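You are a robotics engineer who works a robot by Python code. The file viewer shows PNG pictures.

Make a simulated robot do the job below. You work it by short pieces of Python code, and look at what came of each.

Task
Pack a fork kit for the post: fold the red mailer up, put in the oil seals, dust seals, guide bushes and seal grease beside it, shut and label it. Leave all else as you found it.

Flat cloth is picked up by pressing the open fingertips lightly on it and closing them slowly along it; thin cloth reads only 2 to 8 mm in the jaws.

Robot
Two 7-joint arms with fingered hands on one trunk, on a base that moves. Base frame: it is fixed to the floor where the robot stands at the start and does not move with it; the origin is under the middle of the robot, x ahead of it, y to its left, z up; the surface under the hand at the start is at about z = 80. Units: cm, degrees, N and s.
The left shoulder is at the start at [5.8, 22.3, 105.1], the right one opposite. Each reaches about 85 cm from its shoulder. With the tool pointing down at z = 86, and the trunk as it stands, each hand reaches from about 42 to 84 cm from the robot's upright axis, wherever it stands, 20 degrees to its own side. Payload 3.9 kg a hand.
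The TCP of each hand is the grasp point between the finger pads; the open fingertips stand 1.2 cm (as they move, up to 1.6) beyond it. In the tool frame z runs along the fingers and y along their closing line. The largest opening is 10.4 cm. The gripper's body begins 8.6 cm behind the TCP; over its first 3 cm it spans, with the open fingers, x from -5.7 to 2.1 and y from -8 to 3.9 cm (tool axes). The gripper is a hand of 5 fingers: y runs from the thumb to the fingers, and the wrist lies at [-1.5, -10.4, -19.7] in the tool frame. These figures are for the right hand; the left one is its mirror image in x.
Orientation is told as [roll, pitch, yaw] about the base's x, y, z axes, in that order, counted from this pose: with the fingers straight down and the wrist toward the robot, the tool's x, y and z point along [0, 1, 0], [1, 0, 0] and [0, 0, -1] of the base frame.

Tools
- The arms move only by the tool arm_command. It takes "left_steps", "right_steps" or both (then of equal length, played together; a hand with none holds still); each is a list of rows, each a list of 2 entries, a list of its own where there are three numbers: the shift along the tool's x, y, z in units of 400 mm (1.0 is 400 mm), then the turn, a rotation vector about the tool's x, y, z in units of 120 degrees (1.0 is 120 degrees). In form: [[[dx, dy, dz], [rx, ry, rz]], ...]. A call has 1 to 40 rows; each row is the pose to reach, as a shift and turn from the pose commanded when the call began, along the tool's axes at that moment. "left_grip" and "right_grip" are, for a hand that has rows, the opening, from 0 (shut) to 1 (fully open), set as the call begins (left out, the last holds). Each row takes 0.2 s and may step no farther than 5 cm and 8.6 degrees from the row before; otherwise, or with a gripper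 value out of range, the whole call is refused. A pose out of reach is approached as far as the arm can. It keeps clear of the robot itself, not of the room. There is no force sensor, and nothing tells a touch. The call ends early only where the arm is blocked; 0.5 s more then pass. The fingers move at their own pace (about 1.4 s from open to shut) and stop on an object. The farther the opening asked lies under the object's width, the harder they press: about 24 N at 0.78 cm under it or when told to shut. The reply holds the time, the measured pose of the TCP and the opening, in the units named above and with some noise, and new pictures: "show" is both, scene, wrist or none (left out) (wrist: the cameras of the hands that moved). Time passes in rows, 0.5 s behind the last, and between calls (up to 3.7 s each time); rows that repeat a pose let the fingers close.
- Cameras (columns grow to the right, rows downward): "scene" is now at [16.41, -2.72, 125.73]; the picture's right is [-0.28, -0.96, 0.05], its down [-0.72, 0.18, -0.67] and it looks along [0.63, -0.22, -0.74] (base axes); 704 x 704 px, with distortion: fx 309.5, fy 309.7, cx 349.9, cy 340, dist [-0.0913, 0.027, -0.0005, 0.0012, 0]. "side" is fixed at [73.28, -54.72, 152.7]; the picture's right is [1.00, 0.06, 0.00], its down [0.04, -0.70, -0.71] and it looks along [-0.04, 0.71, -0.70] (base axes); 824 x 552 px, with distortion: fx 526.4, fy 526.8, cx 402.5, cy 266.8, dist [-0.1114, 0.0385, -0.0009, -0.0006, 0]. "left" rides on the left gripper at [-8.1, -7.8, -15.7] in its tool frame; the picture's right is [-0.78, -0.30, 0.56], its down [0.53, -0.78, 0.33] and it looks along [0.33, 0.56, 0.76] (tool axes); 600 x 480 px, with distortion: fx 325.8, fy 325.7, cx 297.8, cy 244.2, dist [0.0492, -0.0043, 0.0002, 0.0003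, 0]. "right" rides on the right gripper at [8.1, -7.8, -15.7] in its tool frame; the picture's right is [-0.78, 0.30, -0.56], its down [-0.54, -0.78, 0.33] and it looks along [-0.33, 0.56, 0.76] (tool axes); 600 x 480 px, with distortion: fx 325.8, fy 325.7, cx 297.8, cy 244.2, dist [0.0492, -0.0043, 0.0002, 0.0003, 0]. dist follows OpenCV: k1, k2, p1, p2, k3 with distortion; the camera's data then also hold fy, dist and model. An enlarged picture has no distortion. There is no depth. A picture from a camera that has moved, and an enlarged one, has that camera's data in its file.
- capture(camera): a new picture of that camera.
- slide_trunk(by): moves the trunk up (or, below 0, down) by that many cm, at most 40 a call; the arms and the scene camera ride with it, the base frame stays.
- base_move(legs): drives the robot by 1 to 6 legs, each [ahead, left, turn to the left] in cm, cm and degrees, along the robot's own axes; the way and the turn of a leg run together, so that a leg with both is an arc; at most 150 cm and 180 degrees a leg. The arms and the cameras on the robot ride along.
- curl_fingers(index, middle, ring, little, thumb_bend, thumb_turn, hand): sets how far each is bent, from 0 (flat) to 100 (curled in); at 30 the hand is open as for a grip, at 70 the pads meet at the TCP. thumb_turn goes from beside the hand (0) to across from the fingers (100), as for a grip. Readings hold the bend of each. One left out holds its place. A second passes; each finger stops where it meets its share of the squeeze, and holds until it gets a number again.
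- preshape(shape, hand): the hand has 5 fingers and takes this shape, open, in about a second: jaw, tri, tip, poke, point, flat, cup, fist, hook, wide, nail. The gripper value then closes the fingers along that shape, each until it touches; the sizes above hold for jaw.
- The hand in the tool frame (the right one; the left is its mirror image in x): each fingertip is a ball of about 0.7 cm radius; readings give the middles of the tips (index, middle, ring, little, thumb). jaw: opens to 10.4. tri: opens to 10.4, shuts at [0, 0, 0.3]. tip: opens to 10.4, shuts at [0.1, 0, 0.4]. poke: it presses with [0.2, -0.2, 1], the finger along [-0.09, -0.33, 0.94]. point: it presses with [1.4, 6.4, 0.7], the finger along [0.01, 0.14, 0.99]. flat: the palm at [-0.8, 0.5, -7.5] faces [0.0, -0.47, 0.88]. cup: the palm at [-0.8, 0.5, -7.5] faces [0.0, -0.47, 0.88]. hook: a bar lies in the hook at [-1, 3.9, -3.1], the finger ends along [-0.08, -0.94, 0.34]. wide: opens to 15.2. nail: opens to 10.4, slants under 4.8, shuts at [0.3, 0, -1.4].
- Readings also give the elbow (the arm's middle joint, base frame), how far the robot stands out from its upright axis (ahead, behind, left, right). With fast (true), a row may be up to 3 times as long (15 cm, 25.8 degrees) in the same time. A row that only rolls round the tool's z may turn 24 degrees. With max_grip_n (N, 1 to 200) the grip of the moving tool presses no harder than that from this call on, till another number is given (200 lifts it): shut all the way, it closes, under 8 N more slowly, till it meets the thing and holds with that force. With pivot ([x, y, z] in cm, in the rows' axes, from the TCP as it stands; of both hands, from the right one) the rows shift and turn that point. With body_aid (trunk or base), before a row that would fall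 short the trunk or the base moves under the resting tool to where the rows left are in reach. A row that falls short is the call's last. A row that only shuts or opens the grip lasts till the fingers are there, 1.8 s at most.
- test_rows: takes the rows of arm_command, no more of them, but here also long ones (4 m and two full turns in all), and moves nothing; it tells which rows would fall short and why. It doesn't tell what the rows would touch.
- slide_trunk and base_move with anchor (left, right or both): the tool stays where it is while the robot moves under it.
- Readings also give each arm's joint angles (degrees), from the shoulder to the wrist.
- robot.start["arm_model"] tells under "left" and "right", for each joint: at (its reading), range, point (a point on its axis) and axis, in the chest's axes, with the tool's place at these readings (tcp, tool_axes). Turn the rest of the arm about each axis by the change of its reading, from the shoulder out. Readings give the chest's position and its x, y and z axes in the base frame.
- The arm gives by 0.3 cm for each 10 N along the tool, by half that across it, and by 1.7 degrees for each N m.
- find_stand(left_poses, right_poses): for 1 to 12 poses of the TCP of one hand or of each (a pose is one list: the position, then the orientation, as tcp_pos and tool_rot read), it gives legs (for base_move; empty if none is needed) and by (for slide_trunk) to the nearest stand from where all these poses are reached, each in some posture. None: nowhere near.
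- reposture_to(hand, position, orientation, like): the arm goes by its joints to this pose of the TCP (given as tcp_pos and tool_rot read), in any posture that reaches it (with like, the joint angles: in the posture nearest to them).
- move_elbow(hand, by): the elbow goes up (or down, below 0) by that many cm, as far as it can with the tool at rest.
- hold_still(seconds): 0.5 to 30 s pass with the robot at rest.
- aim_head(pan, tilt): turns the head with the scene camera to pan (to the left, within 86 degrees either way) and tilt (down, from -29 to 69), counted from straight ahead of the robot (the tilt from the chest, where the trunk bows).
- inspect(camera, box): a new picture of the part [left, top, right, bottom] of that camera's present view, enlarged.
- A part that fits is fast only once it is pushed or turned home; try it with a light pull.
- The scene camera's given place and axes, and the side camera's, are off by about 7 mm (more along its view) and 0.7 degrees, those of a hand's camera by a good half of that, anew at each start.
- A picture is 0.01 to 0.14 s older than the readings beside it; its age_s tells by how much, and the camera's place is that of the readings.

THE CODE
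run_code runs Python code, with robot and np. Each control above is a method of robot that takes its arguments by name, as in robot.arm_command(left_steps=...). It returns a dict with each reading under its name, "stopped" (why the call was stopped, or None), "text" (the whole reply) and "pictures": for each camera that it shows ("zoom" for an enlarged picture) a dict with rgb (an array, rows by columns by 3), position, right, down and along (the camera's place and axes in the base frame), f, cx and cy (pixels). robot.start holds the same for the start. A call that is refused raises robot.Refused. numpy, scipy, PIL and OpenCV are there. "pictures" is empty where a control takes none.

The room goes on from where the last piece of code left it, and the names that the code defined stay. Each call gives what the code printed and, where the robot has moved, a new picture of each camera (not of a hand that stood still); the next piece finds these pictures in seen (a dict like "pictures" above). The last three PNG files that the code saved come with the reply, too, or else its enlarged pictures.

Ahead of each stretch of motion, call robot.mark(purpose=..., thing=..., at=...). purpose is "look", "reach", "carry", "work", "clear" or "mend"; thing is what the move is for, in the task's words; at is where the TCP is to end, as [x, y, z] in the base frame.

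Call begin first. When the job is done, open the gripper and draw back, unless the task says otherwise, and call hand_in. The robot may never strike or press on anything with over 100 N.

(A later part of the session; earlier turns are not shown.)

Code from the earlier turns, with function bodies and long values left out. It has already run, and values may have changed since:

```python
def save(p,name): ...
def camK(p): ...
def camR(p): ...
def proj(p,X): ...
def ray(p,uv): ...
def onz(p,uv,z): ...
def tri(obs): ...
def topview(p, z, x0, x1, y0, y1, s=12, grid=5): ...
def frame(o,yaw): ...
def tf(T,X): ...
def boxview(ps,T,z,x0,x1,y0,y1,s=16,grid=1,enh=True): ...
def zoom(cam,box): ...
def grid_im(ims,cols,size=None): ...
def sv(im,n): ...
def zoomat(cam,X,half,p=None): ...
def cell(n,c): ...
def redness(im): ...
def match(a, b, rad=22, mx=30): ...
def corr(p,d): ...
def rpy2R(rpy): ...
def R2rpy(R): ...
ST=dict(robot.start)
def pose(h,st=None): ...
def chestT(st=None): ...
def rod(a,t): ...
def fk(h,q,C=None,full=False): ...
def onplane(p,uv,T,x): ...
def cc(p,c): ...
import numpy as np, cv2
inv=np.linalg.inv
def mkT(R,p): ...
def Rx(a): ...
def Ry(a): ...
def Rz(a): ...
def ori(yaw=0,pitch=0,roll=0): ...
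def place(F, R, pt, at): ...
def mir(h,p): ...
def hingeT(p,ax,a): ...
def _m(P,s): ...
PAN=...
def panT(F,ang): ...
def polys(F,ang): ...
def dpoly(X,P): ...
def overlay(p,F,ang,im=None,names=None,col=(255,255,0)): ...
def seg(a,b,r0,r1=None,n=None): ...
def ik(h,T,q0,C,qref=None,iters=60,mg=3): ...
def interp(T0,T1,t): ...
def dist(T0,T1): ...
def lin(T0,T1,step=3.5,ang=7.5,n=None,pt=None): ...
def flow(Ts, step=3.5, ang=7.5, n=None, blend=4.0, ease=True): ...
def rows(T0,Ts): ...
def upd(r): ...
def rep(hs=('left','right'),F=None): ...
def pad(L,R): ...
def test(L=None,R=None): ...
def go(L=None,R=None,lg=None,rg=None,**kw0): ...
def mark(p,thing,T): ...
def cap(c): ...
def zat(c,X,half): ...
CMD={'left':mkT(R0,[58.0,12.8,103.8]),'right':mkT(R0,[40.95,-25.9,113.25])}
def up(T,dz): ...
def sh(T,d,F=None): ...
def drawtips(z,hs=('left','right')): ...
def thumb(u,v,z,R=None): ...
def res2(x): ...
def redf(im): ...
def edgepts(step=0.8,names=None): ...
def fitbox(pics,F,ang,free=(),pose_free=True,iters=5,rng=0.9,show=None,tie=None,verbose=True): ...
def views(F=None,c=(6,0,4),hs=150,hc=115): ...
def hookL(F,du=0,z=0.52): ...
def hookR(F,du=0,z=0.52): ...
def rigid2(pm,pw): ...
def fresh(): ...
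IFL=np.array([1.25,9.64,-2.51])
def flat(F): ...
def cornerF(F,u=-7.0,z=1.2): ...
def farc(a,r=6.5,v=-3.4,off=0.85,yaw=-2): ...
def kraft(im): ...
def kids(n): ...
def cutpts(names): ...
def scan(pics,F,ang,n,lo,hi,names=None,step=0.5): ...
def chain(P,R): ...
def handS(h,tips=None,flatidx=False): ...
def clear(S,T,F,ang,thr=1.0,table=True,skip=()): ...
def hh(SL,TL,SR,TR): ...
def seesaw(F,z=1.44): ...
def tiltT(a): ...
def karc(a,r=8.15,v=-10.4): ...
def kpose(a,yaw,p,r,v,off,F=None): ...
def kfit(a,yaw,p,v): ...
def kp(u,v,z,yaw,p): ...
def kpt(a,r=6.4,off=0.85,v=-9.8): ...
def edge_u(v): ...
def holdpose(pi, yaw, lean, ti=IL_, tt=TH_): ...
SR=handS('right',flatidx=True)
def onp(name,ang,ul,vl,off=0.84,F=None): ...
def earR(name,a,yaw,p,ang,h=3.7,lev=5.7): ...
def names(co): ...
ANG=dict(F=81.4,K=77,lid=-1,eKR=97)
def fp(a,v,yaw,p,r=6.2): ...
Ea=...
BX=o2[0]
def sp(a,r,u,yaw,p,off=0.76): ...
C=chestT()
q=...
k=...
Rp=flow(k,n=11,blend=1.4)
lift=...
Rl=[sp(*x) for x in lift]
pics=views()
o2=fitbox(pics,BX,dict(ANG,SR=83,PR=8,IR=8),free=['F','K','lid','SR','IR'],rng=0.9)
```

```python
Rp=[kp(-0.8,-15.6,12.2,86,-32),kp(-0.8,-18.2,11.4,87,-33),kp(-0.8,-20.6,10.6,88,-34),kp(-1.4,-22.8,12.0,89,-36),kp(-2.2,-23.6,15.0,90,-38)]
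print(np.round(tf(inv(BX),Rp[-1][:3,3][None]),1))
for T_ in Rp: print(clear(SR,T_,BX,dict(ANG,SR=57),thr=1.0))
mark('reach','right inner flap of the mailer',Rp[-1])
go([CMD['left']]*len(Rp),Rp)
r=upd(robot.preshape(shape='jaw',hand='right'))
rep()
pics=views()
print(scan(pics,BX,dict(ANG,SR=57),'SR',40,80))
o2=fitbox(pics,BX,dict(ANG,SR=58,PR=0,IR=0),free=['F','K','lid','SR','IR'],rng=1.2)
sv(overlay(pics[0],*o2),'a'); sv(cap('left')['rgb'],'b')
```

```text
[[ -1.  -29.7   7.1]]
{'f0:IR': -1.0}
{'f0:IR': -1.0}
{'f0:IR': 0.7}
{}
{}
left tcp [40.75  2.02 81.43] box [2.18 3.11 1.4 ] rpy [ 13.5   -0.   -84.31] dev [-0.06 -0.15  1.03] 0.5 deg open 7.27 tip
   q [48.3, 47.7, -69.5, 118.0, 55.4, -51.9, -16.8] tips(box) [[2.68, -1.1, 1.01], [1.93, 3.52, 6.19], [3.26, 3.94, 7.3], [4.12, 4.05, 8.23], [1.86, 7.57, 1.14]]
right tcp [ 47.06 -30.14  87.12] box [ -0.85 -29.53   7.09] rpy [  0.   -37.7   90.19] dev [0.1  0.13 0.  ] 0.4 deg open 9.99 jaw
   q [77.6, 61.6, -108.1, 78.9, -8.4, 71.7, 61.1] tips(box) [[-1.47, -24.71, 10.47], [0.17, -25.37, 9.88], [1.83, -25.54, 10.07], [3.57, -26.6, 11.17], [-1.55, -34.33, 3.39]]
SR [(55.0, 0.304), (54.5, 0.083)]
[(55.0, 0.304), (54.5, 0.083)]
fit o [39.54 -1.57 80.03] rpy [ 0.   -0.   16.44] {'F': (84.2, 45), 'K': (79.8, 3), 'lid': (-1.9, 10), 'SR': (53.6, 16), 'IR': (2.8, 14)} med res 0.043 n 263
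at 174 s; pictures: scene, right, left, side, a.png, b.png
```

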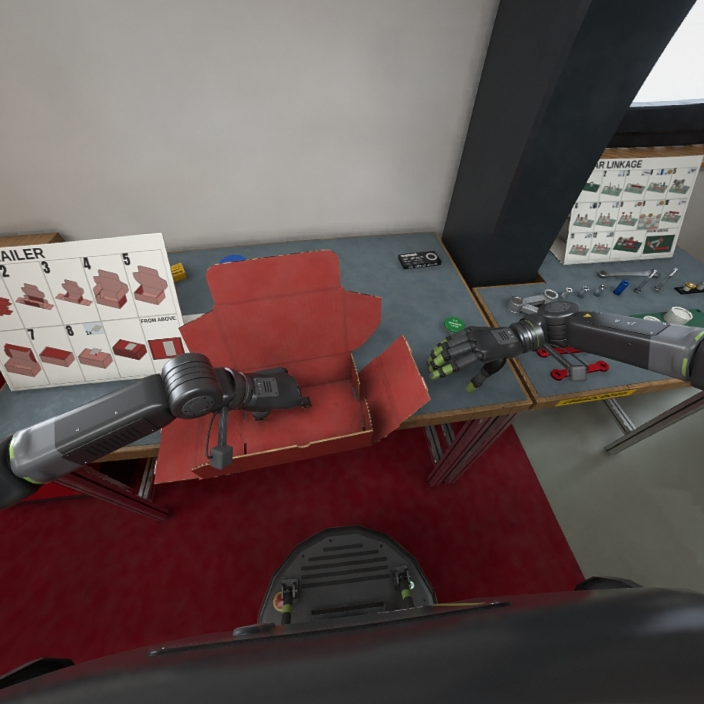

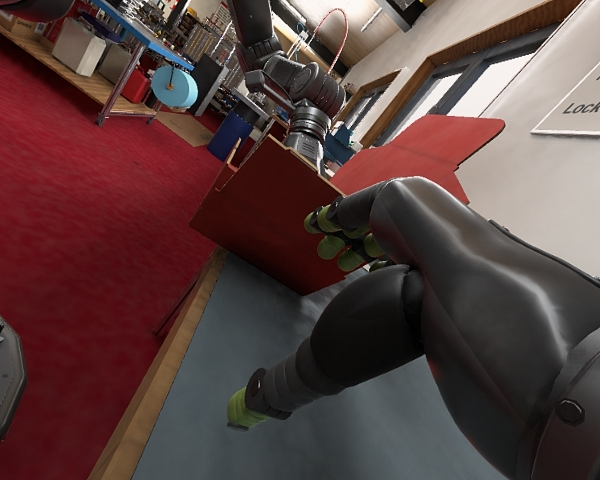

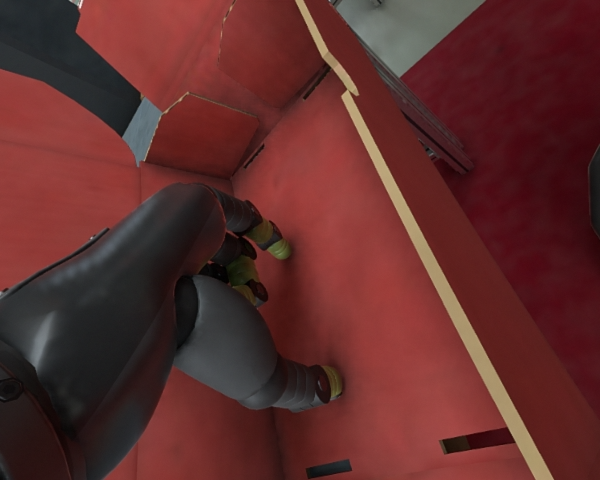

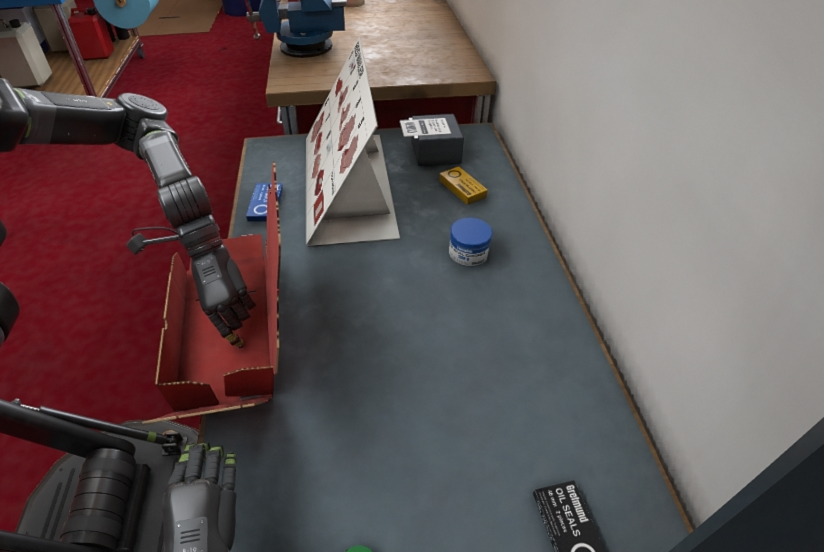

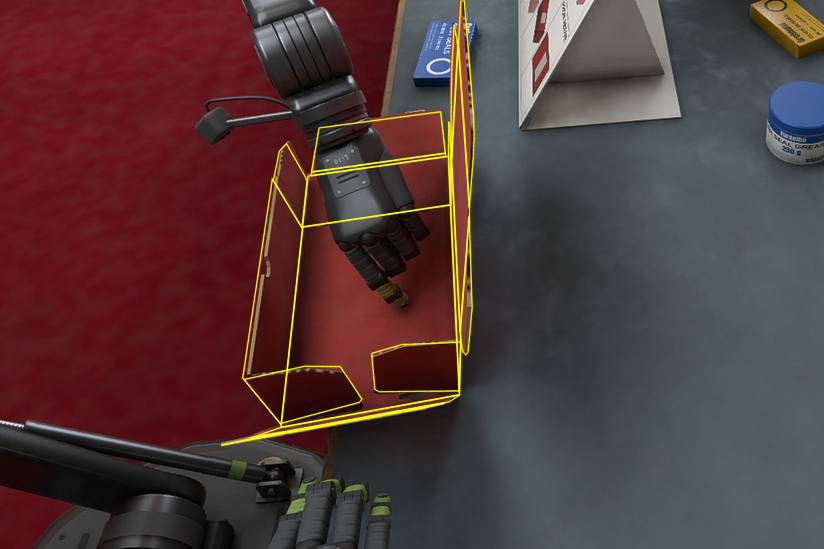

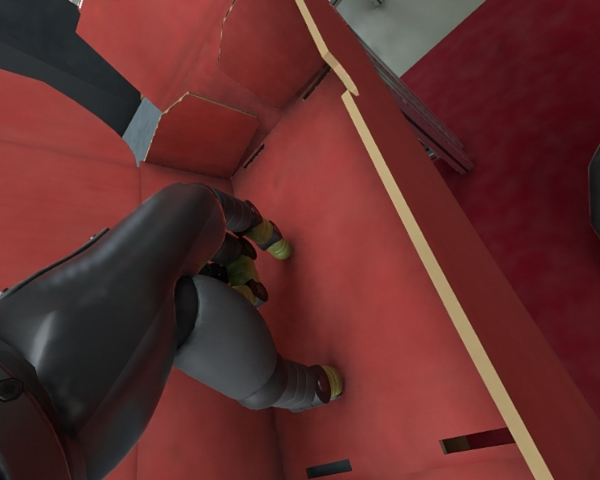

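```python
BX=o2[0]; ANG.update(F=84.2,K=79.8,lid=-1.8,SR=54)
print(np.round(ST['right_fingertips'],2))
def jawtips(w):
    h=w/2; b=0.25*np.sin(np.pi*min(w,10.4)/10.4)
    return np.array([[0.6,h+0.7,0.35+b],[-1.1,h+0.7,0.4+b],[-2.8,h+0.8,b],[-4.3,h+0.75,-1.5+b],[0,-h-0.8,0.25+b]])
W=6.6; JT=jawtips(W); SJ=handS('right',tips=JT); PF=np.array([0,JT[1,1],JT[1,2]]); PT=JT[4]
U0=-1.3
def fingerpose(v,z,p): return place(BX,ori(90,p),PF,[U0,v,z])
def thumbpose(v,z,p,pt=None): return place(BX,ori(90,p),PT if pt is None else pt,[U0,v,z])
def onflap(a,r):
    a=np.radians(a); return (-12.02-r*np.cos(a)-0.87*np.sin(a),0.11+r*np.sin(a)-0.87*np.cos(a))
def oninner(ph,l):
    X=onp('IR',dict(SR=90,PR=ph/2,IR=ph/2),0,-(20.43+l),off=0.76); return (X[1],X[2])
plan=[(fingerpose(-23.0,10.0,-42),dict(SR=54)),(fingerpose(*onflap(55,12.8),-46),dict(SR=55)),(fingerpose(*onflap(67,13.0),-49),dict(SR=67)),(fingerpose(*onflap(79,13.3),-50),dict(SR=79)),
      (fingerpose(*onflap(90,13.5),-51),dict(SR=90)),(fingerpose(*oninner(22,5.1),-52),dict(SR=90,PR=11,IR=11)),(fingerpose(*oninner(42,5.0),-52),dict(SR=90,PR=21,IR=21))]
for p,ph in [(-52,59),(-45,70),(-38,80),(-31,90),(-24,98)]:
    plan.append((thumbpose(-12.95,4.8,p),dict(SR=90,PR=ph/2,IR=ph/2)))
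SL=handS('left'); TLm=pose('left')
q=np.array(ST['right_joint angles']); C=chestT()
for T_,A in plan:
    q,e=ik('right',T_,q,C)[:2]
    print(np.round(tf(inv(BX)@T_,np.array([PF,PT]))[:,1:],1).tolist(),clear(SJ,T_,BX,dict(ANG,**A),thr=0.6),hh(SL,TLm,SJ,T_),np.round(q),round(float(e),2))
print(clear(SJ,plan[7][0],BX,ANG,thr=6,skip=tuple(PAN)))
Rp=[p[0] for p in plan]
r=test([CMD['left']]*len(Rp),Rp)
```

```text
[[ 0.61  5.88  0.27]
 [-1.03  4.99  0.33]
 [-2.69  4.97  0.07]
 [-4.43  4.8  -1.45]
 [ 0.72 -6.06 -0.01]]
[[-23.0, 10.0], [-29.1, 4.7]] {} 20.6 [  73.   61. -102.   83.   -7.   69.   62.] 0.0
[[-20.1, 10.1], [-25.8, 4.4]] {'f0:IR': 0.1, 'f1:IR': -1.0, 'f2:IR': -0.7, 'f3:IR': 0.1} 17.7 [ 68.  59. -98.  84.  -6.  67.  61.] 0.0
[[-17.9, 11.7], [-23.3, 5.7]] {'f0:IR': 0.1, 'f1:IR': -0.6, 'f2:IR': -0.2} 15.8 [ 66.  59. -95.  87.  -5.  65.  61.] 0.0
[[-15.4, 13.0], [-20.7, 6.9]] {'f0:IR': 0.1, 'f1:IR': -0.2, 'f2:IR': 0.2} 13.7 [ 65.  58. -92.  90.  -5.  62.  63.] 0.0
[[-12.9, 13.6], [-18.1, 7.4]] {'f0:IR': 0.1, 'f1:IR': 0.0, 'f2:IR': 0.3} 11.5 [ 64.  56. -91.  93.  -5.  58.  64.] 0.0
[[-10.8, 13.6], [-15.9, 7.3]] {'f0:IR': 0.1, 'f1:IR': 0.1, 'f2:IR': 0.4} 9.5 [ 62.  54. -89.  94.  -5.  55.  64.] 0.0
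[[-9.1, 12.8], [-14.2, 6.5]] {'f0:IR': 0.1, 'f1:IR': 0.1, 'f2:IR': 0.5} 7.7 [ 61.  52. -88.  94.  -6.  53.  64.] 0.0
[[-7.8, 11.1], [-13.0, 4.8]] {'f0:IR': -0.5, 'f1:IR': -0.6, 'f2:IR': -0.2, 'thumb:eFR': 0.5, 'thumb:SR': -0.1} 5.9 [ 58.  49. -88.  92.  -7.  52.  62.] 0.0
[[-7.1, 10.4], [-13.0, 4.8]] {'f0:IR': -0.5, 'f1:IR': -0.5, 'f2:IR': -0.1, 'thumb:eFR': 0.5, 'thumb:SR': -0.1} 5.0 [ 63.  50. -91.  96. -13.  46.  69.] 0.0
[[-6.5, 9.7], [-13.0, 4.8]] {'f0:IR': -0.4, 'f1:IR': -0.5, 'f2:IR': -0.1, 'thumb:eFR': 0.5, 'thumb:SR': -0.1} 4.2 [ 68.  50. -94.  99. -21.  41.  77.] 0.0
[[-5.9, 8.8], [-13.0, 4.8]] {'f0:IR': -0.3, 'f1:IR': -0.4, 'f2:IR': 0.0, 'thumb:eFR': 0.5, 'thumb:SR': -0.1} 3.5 [ 74.  49. -99. 102. -29.  37.  87.] 0.0
[[-5.5, 8.0], [-13.0, 4.8]] {'f0:IR': -0.3, 'f1:IR': -0.4, 'f2:IR': 0.0, 'thumb:eFR': 0.5, 'thumb:SR': -0.1} 2.6 [  79.   47. -103.  104.  -38.   34.   98.] 0.0
{'thumb:table': 3.9}
every row is in reach
left fingertips at the last pose, as now bent (base frame): [[42.4, -1.7, 80.1], [40.4, 2.6, 85.2], [41.5, 3.4, 86.4], [42.4, 3.8, 87.3], [39.1, 6.5, 80.2]]
right fingertips at the last pose, as now bent (base frame): [[38.8, -5.7, 89.0], [40.6, -6.0, 88.6], [42.2, -5.8, 88.8], [44.1, -5.9, 90.3], [41.8, -16.3, 84.3]]
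at 174 s; pictures: scene, side
```

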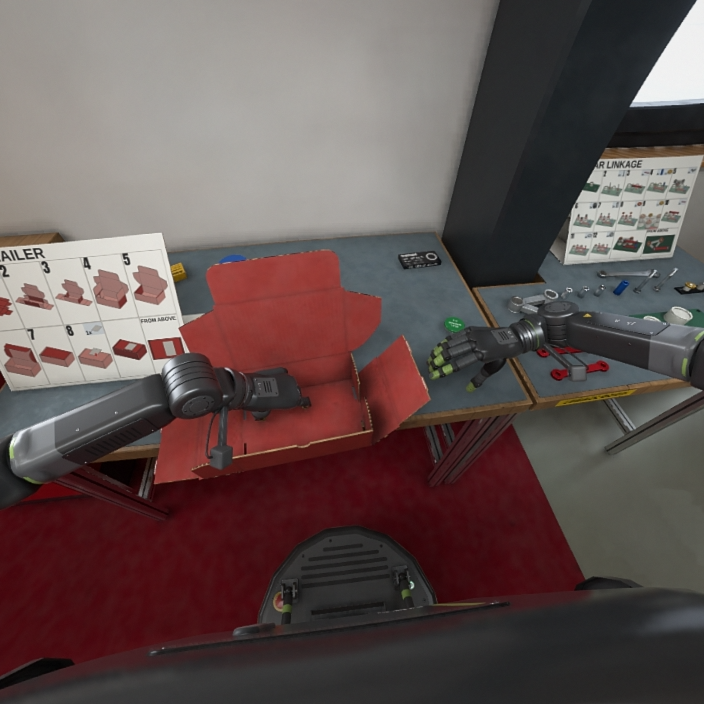

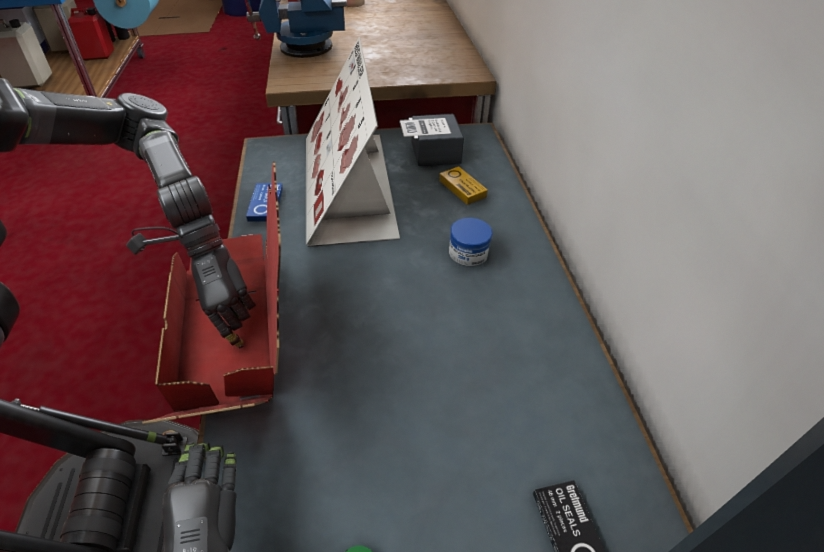

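```python
mark('work','right inner flap of the mailer',Rp[-1])
go([CMD['left']]*len(Rp),Rp,rg=W/10.4)
rep()
print(np.round(ST['right_fingertips'],2))
pics=views()
o2=fitbox(pics,BX,dict(ANG,SR=89,PR=52,IR=52),free=['F','K','lid','SR','IR'],rng=1.0)
sv(overlay(pics[0],*o2),'a'); sv(overlay(pics[1],*o2),'b')
```

```text
left tcp [40.75  2.16 81.49] box [2.22 3.23 1.46] rpy [ 13.5   -0.   -84.34] dev [-0.02 -0.02  1.09] 0.5 deg open 7.72 tip
   q [48.5, 47.7, -69.4, 118.3, 55.4, -52.2, -16.5] tips(box) [[2.72, -1.16, 1.02], [1.96, 3.65, 6.25], [3.3, 4.06, 7.36], [4.16, 4.18, 8.29], [1.86, 7.61, 1.16]]
right tcp [ 40.91 -10.88  87.01] box [-1.32 -9.32  6.98] rpy [ -0.4  -23.6   90.06] dev [-0.02  0.08  0.07] 0.6 deg open 7.03 jaw
   q [93.3, 42.9, -122.4, 104.8, -13.6, 27.8, 78.5] tips(box) [[-1.99, -5.43, 8.21], [-0.2, -5.37, 8.22], [1.38, -5.71, 8.57], [2.89, -6.31, 9.48], [-1.28, -13.05, 4.98]]
[[ 0.67  4.06  0.43]
 [-1.12  4.12  0.45]
 [-2.7   3.94  0.  ]
 [-4.22  3.76 -1.06]
 [-0.03 -4.22  0.34]]
fit o [39.64 -1.61 80.03] rpy [ 0.   -0.   16.69] {'F': (83.6, 52), 'K': (82.9, 0), 'lid': (-3.1, 23), 'SR': (90.8, 10), 'IR': (52.0, 0)} med res 0.071 n 270
at 177 s; pictures: scene, right, left, side, a.png, b.png
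```

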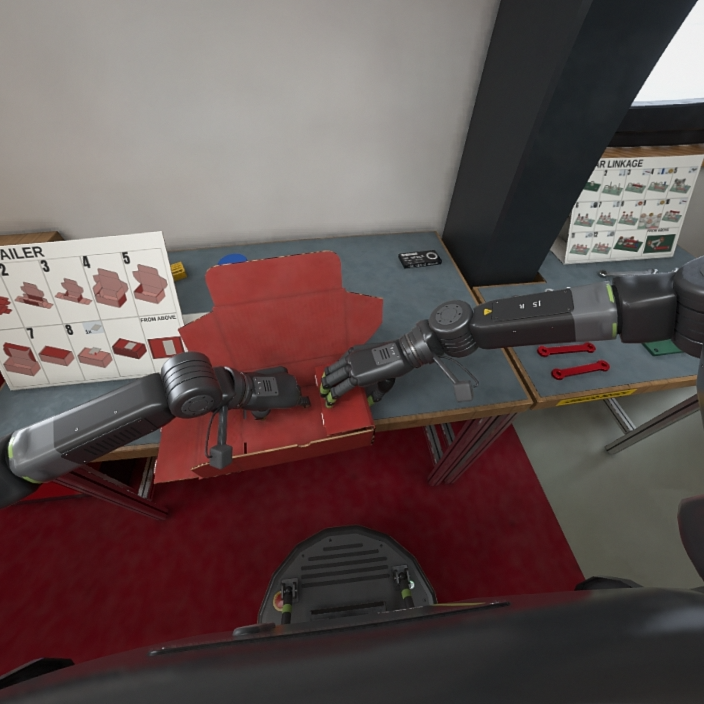

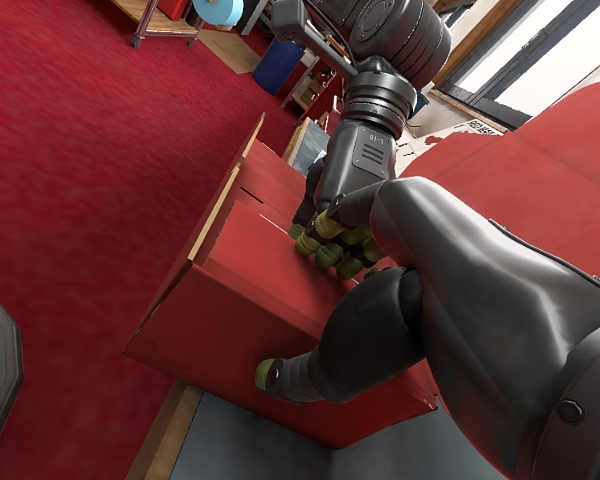

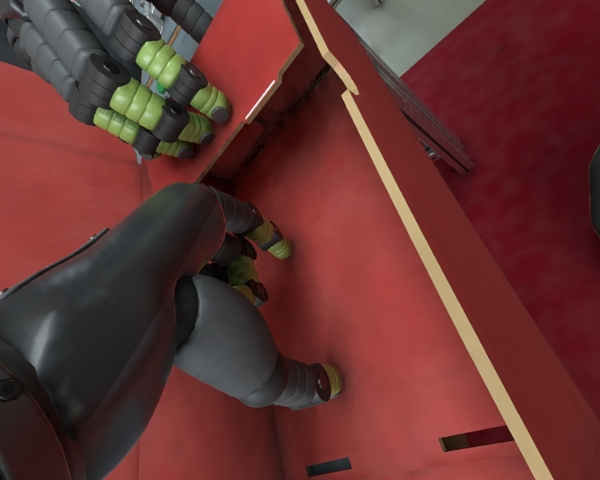

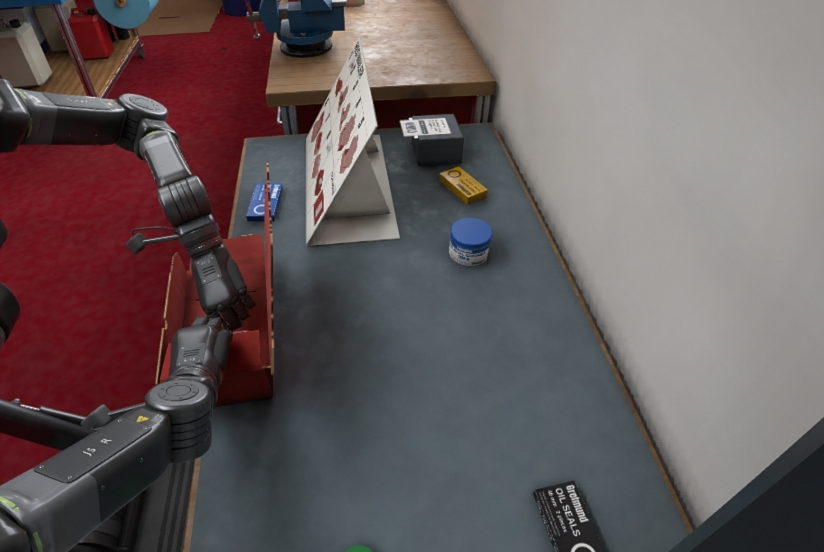

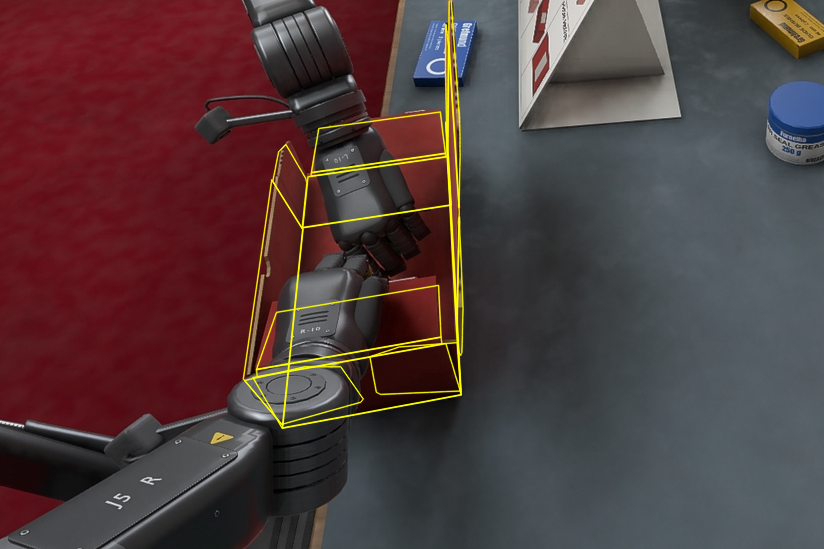

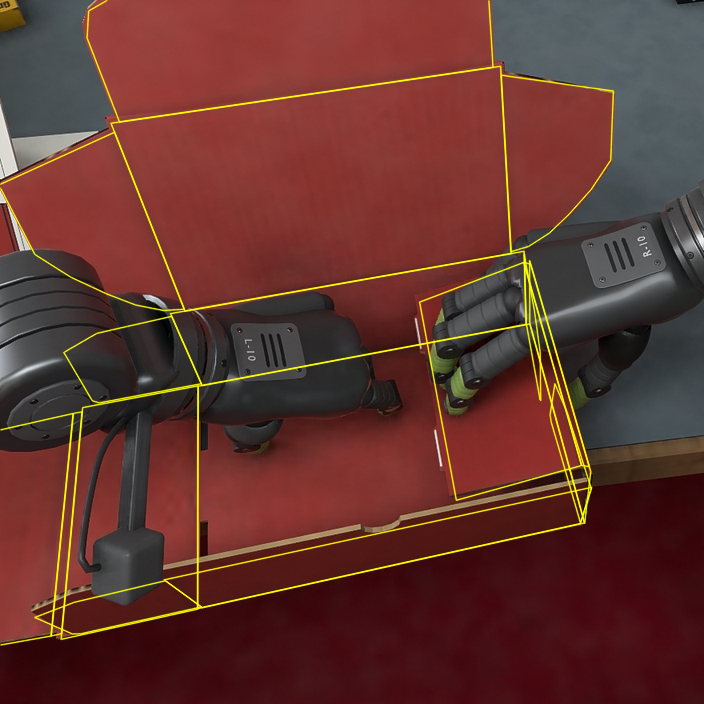

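```python
Rp=[thumbpose(-13.0,z,p,jawtips(w)[4]) for w,p,z in [(4.6,-18,4.8),(3.4,-12,4.7),(3.4,-6,4.5)]]
go([CMD['left']]*len(Rp),Rp,rg=3.4/10.4)
rep()
print(np.round(ST['right_fingertips'],2))
pics=views()
o2=fitbox(pics,BX,dict(ANG,K=83,SR=90,PR=70,IR=70),free=['F','K','lid','SR','IR'],rng=1.0)
sv(overlay(pics[1],*o2),'a'); sv(zat('left',tf(BX,np.array([[0,-10,3]]))[0],130)['rgb'],'b')
```

```text
left tcp [40.74  2.18 81.48] box [2.22 3.25 1.45] rpy [ 13.5   -0.1  -84.34] dev [-0.02  0.    1.08] 0.6 deg open 7.56 tip
   q [48.5, 47.7, -69.4, 118.3, 55.4, -52.2, -16.5] tips(box) [[2.72, -1.14, 1.02], [1.96, 3.68, 6.24], [3.29, 4.1, 7.35], [4.15, 4.21, 8.28], [1.85, 7.63, 1.14]]
right tcp [ 41.19 -11.8   85.13] box [ -1.31 -10.28   5.1 ] rpy [-0.3  -5.9  90.16] dev [-0.01  0.28 -0.12] 0.3 deg open 4.91 jaw
   q [109.4, 29.6, -139.3, 107.7, -18.4, 18.8, 93.3] tips(box) [[-1.95, -6.9, 5.09], [-0.21, -6.95, 5.02], [1.37, -7.41, 5.43], [2.98, -7.41, 6.64], [-1.31, -13.1, 4.55]]
[[ 0.63  3.36  0.35]
 [-1.1   3.3   0.43]
 [-2.69  2.88 -0.02]
 [-4.3   3.   -1.22]
 [ 0.01 -2.86  0.26]]
fit o [39.65 -1.63 80.03] rpy [ 0.   -0.   16.75] {'F': (83.6, 44), 'K': (82.4, 1), 'lid': (-1.3, 30), 'SR': (88.9, 8), 'IR': (70.0, 0)} med res 0.075 n 264
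at 179 s; pictures: scene, right, side, a.png, b.png
```

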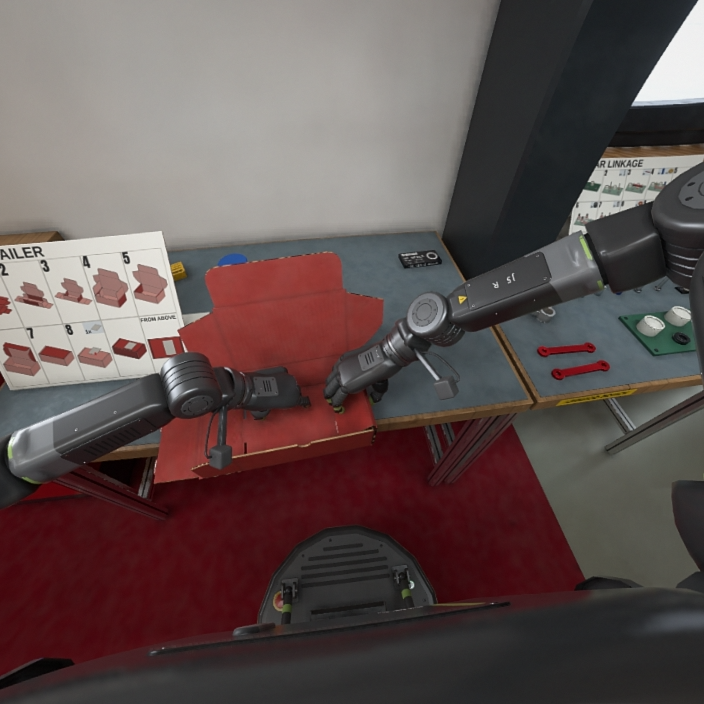

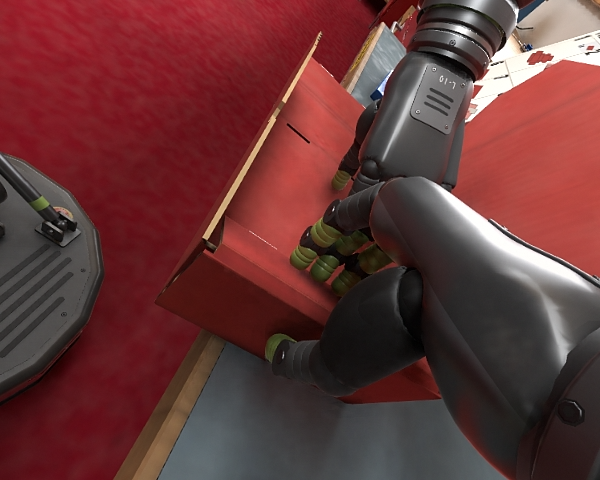

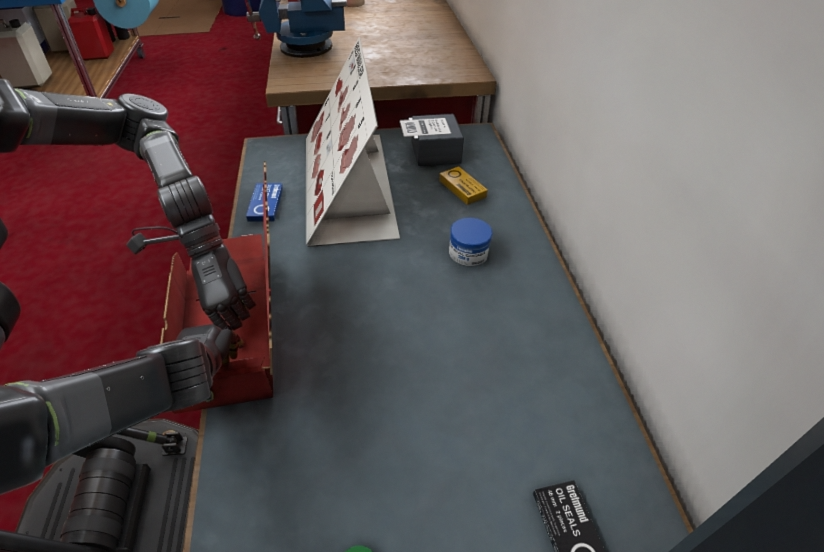

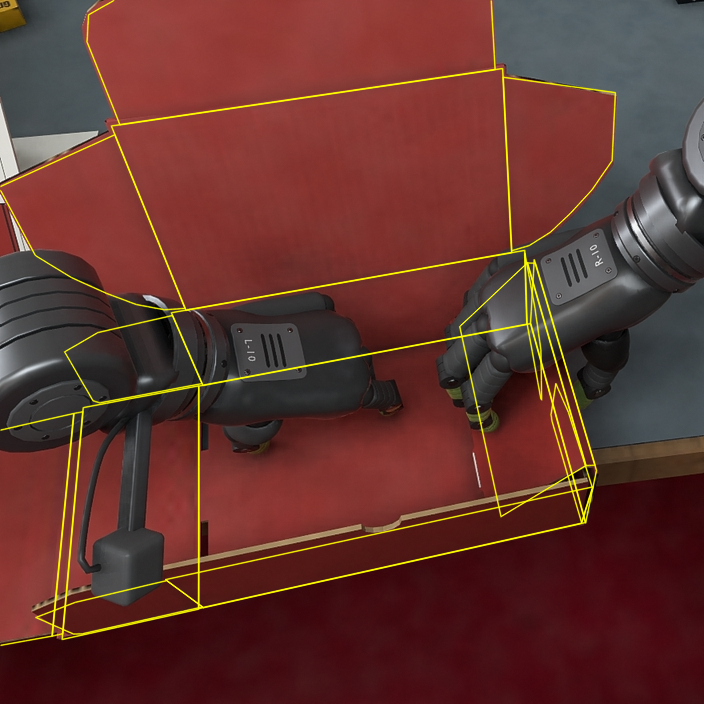

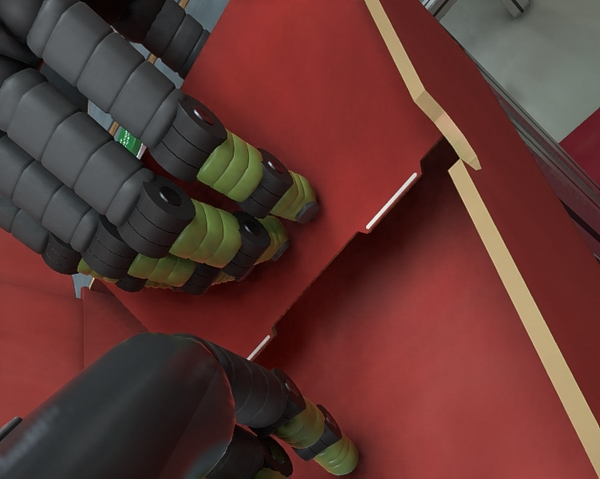

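```python
z1=zat('right',tf(BX,np.array([[-7.5,-11.3,7]]))[0],60); z2=zat('left',tf(BX,np.array([[7.5,-11.3,7]]))[0],60); z3=zat('scene',tf(BX,np.array([[-7,-10.5,6]]))[0],32); z4=zat('side',tf(BX,np.array([[7,-11,7]]))[0],45)
im=[cv2.resize(z['rgb'],(600,480)) for z in (z1,z2,z3,z4)]
im=[np.clip(i.astype(float)*1.4,0,255).astype(np.uint8) for i in im]
sv(np.concatenate([np.concatenate(im[:2],1),np.concatenate(im[2:],1)],0),'a')
print(ST['text'])
```

```text
clock: 0.0
left_tcp_pos: [58.09, 12.7, 92.77]
left_tool_rot: [0.1, 0.1, 0.0]
left_opening: 10.36
left_shape: jaw
left_bend: [30.0, 30.0, 30.0, 30.0, 30.0, 97.0]
left_fingertips: [[-0.61, 5.83, 0.31], [1.13, 5.85, 0.47], [2.8, 6.05, 0.01], [4.21, 5.72, -1.84], [-0.1, -5.91, 0.17]]
left_joint angles: [64.9, 8.1, -22.2, 101.5, 15.5, -115.0, 25.8]
left_elbow: [33.61, 26.44, 88.31]
right_tcp_pos: [40.97, -25.97, 102.27]
right_tool_rot: [0.0, 0.1, -0.1]
right_opening: 10.37
right_shape: jaw
right_bend: [30.0, 30.0, 30.0, 30.0, 30.0, 97.0]
right_fingertips: [[0.59, 5.84, 0.31], [-1.07, 5.93, 0.47], [-2.76, 5.92, 0.0], [-4.29, 5.62, -1.9], [0.04, -5.99, 0.21]]
right_joint angles: [84.0, 57.1, -30.5, 130.6, 76.8, -114.9, 56.4]
right_elbow: [24.23, -49.25, 101.58]
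trunk travel left (down, up): [-17.5, 21.6]
robot x, y, heading: [-0.23, -0.01, 0.1]
stands out: [65.6, 42.3, 32.4, 57.2]
chest position: [1.99, -0.04, 106.01]
chest axes: [[0.9857, 0.0002, -0.1685], [0.0, 1.0, 0.0011], [0.1685, -0.0011, 0.9857]]
head pan, tilt: [-16.2, 38.8]
at 179 s; pictures: a.png
```

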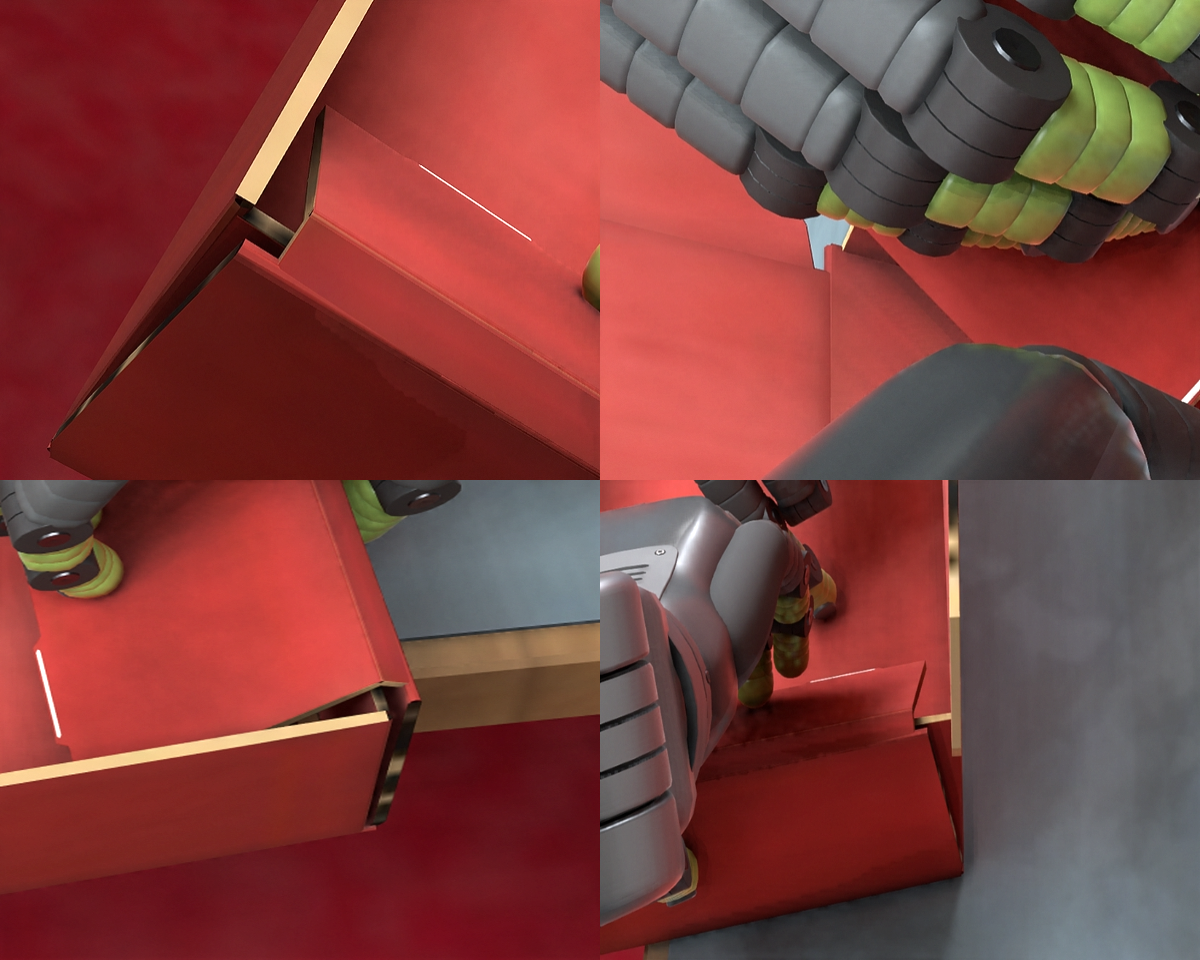

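```python
Rp=[thumbpose(-13.0,z,p,jawtips(w)[4]) for w,p,z in [(3.6,-2,3.9),(2.9,1,3.4),(2.6,3,3.1)]]
go([CMD['left']]*len(Rp),Rp,rg=1.9/10.4)
rep()
print(np.round(ST['right_fingertips'],2),ST['right_bend'])
pics=views()
o2=fitbox(pics,BX,dict(ANG,K=83,SR=90,PR=80,IR=80),free=['F','K','lid','SR'],rng=1.0)
sv(overlay(pics[1],*o2),'a'); sv(zat('left',tf(BX,np.array([[0,-10,3]]))[0],130)['rgb'],'b')
```

```text
left tcp [40.72  2.12 81.45] box [2.18 3.2  1.42] rpy [ 13.5    0.2  -84.14] dev [-0.06 -0.05  1.05] 0.5 deg open 7.54 tip
   q [48.6, 47.4, -69.5, 118.2, 55.1, -52.7, -16.1] tips(box) [[2.78, -1.38, 0.92], [1.92, 3.6, 6.21], [3.26, 4.02, 7.32], [4.12, 4.13, 8.25], [1.92, 7.53, 1.12]]
right tcp [ 41.37 -12.06  84.06] box [ -1.21 -10.58   4.03] rpy [-0.3   2.7  90.06] dev [0.09 0.3  0.61] 0.4 deg open 4.08 jaw
   q [114.1, 19.9, -145.8, 107.2, -17.9, 15.7, 99.0] tips(box) [[-1.84, -7.9, 3.53], [-0.16, -7.84, 3.54], [1.49, -8.08, 3.9], [3.03, -8.11, 5.15], [-1.31, -13.04, 3.89]]
[[ 0.63  2.7   0.37]
 [-1.05  2.76  0.36]
 [-2.7   2.5   0.02]
 [-4.25  2.41 -1.21]
 [ 0.11 -2.45  0.25]] [55.0, 54.0, 56.0, 58.0, 55.0, 100.0]
fit o [39.62 -1.55 80.03] rpy [ 0.   -0.   16.68] {'F': (83.7, 46), 'K': (82.3, 4), 'lid': (-0.8, 30), 'SR': (88.6, 16)} med res 0.072 n 283
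at 180 s; pictures: scene, right, side, a.png, b.png
```

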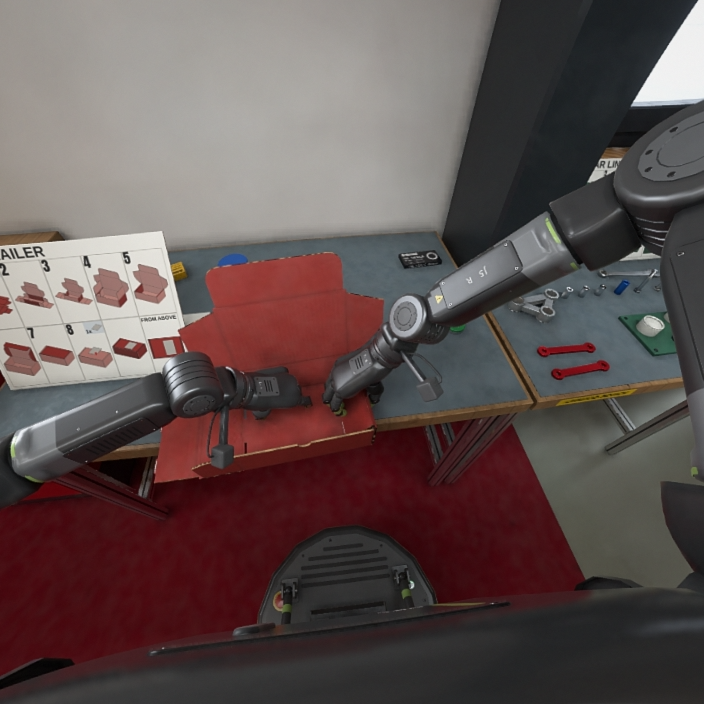

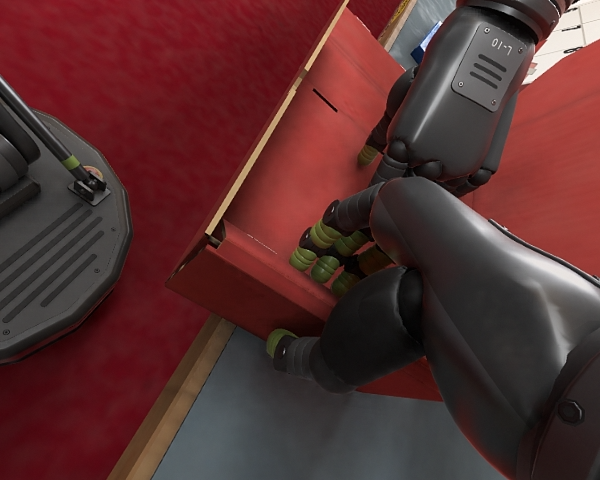

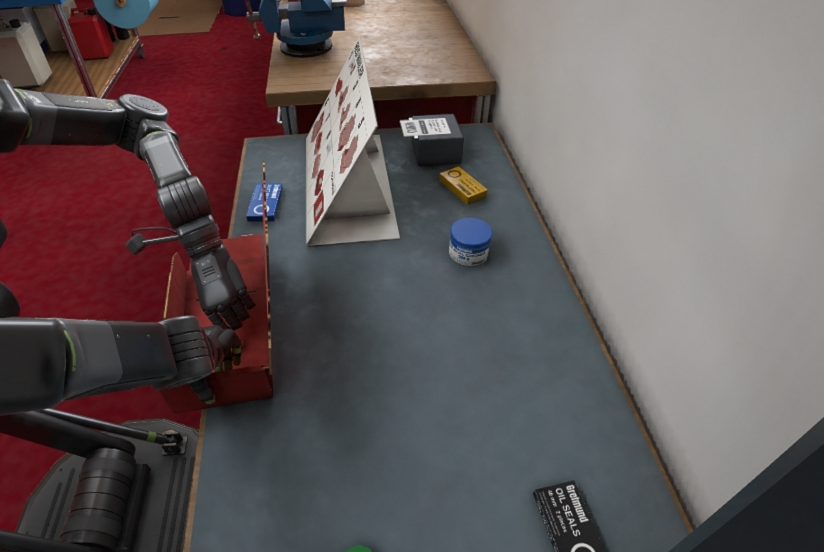

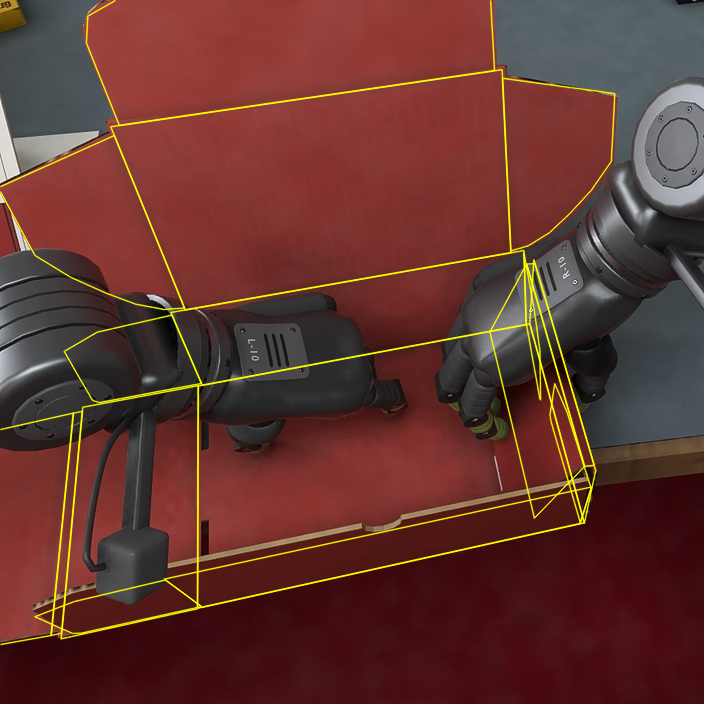

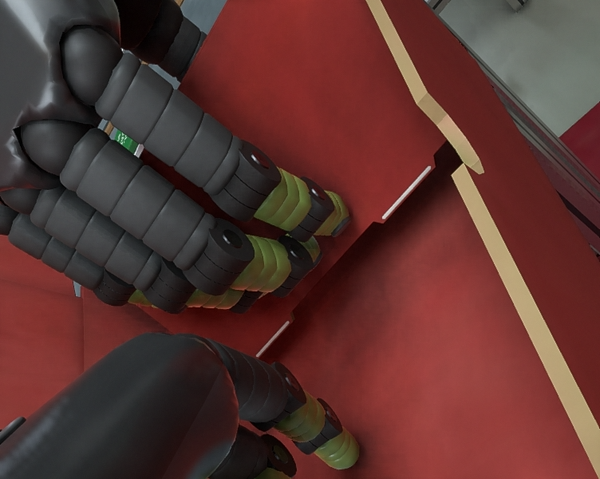

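```python
Rp=[thumbpose(-13.0,z,p,jawtips(w)[4]) for w,p,z in [(2.7,2,2.6),(2.5,2,2.3),(2.3,2,2.2),(2.3,2,2.2)]]
go([CMD['left']]*len(Rp),Rp,rg=0)
rep()
print(np.round(ST['right_fingertips'],2),ST['right_bend'])
pics=views()
o2=fitbox(pics,BX,dict(ANG,K=83,SR=90,PR=80,IR=80),free=['F','K','lid','SR'],rng=1.0)
sv(overlay(pics[1],*o2),'a'); sv(zat('left',tf(BX,np.array([[0,-10,3]]))[0],130)['rgb'],'b')
```

```text
left tcp [40.76  1.98 81.38] box [2.18 3.06 1.35] rpy [ 13.5   -0.   -84.24] dev [-0.06 -0.19  0.98] 0.5 deg open 7.46 tip
   q [48.5, 47.4, -69.5, 118.2, 55.2, -52.3, -16.4] tips(box) [[2.77, -1.41, 1.02], [1.92, 3.47, 6.14], [3.25, 3.89, 7.25], [4.11, 4.01, 8.18], [1.9, 7.48, 1.14]]
right tcp [ 41.53 -11.92  83.22] box [ -1.02 -10.49   3.19] rpy [-0.4   1.5  90.16] dev [0.28 0.54 0.65] 0.7 deg open 4.13 jaw
   q [112.2, 21.0, -145.0, 106.6, -18.3, 15.4, 97.7] tips(box) [[-1.58, -7.7, 2.86], [0.02, -7.62, 2.86], [1.68, -7.99, 3.12], [3.22, -8.04, 4.36], [-0.96, -13.09, 2.94]]
[[ 0.56  2.8   0.25]
 [-1.04  2.88  0.26]
 [-2.7   2.5   0.02]
 [-4.25  2.41 -1.21]
 [-0.05 -2.59  0.32]] [54.0, 54.0, 56.0, 58.0, 55.0, 100.0]
fit o [39.58 -1.6  80.03] rpy [ 0.   -0.   16.51] {'F': (83.9, 45), 'K': (83.1, 0), 'lid': (-2.3, 21), 'SR': (88.9, 12)} med res 0.057 n 250
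at 181 s; pictures: scene, right, side, a.png, b.png
```

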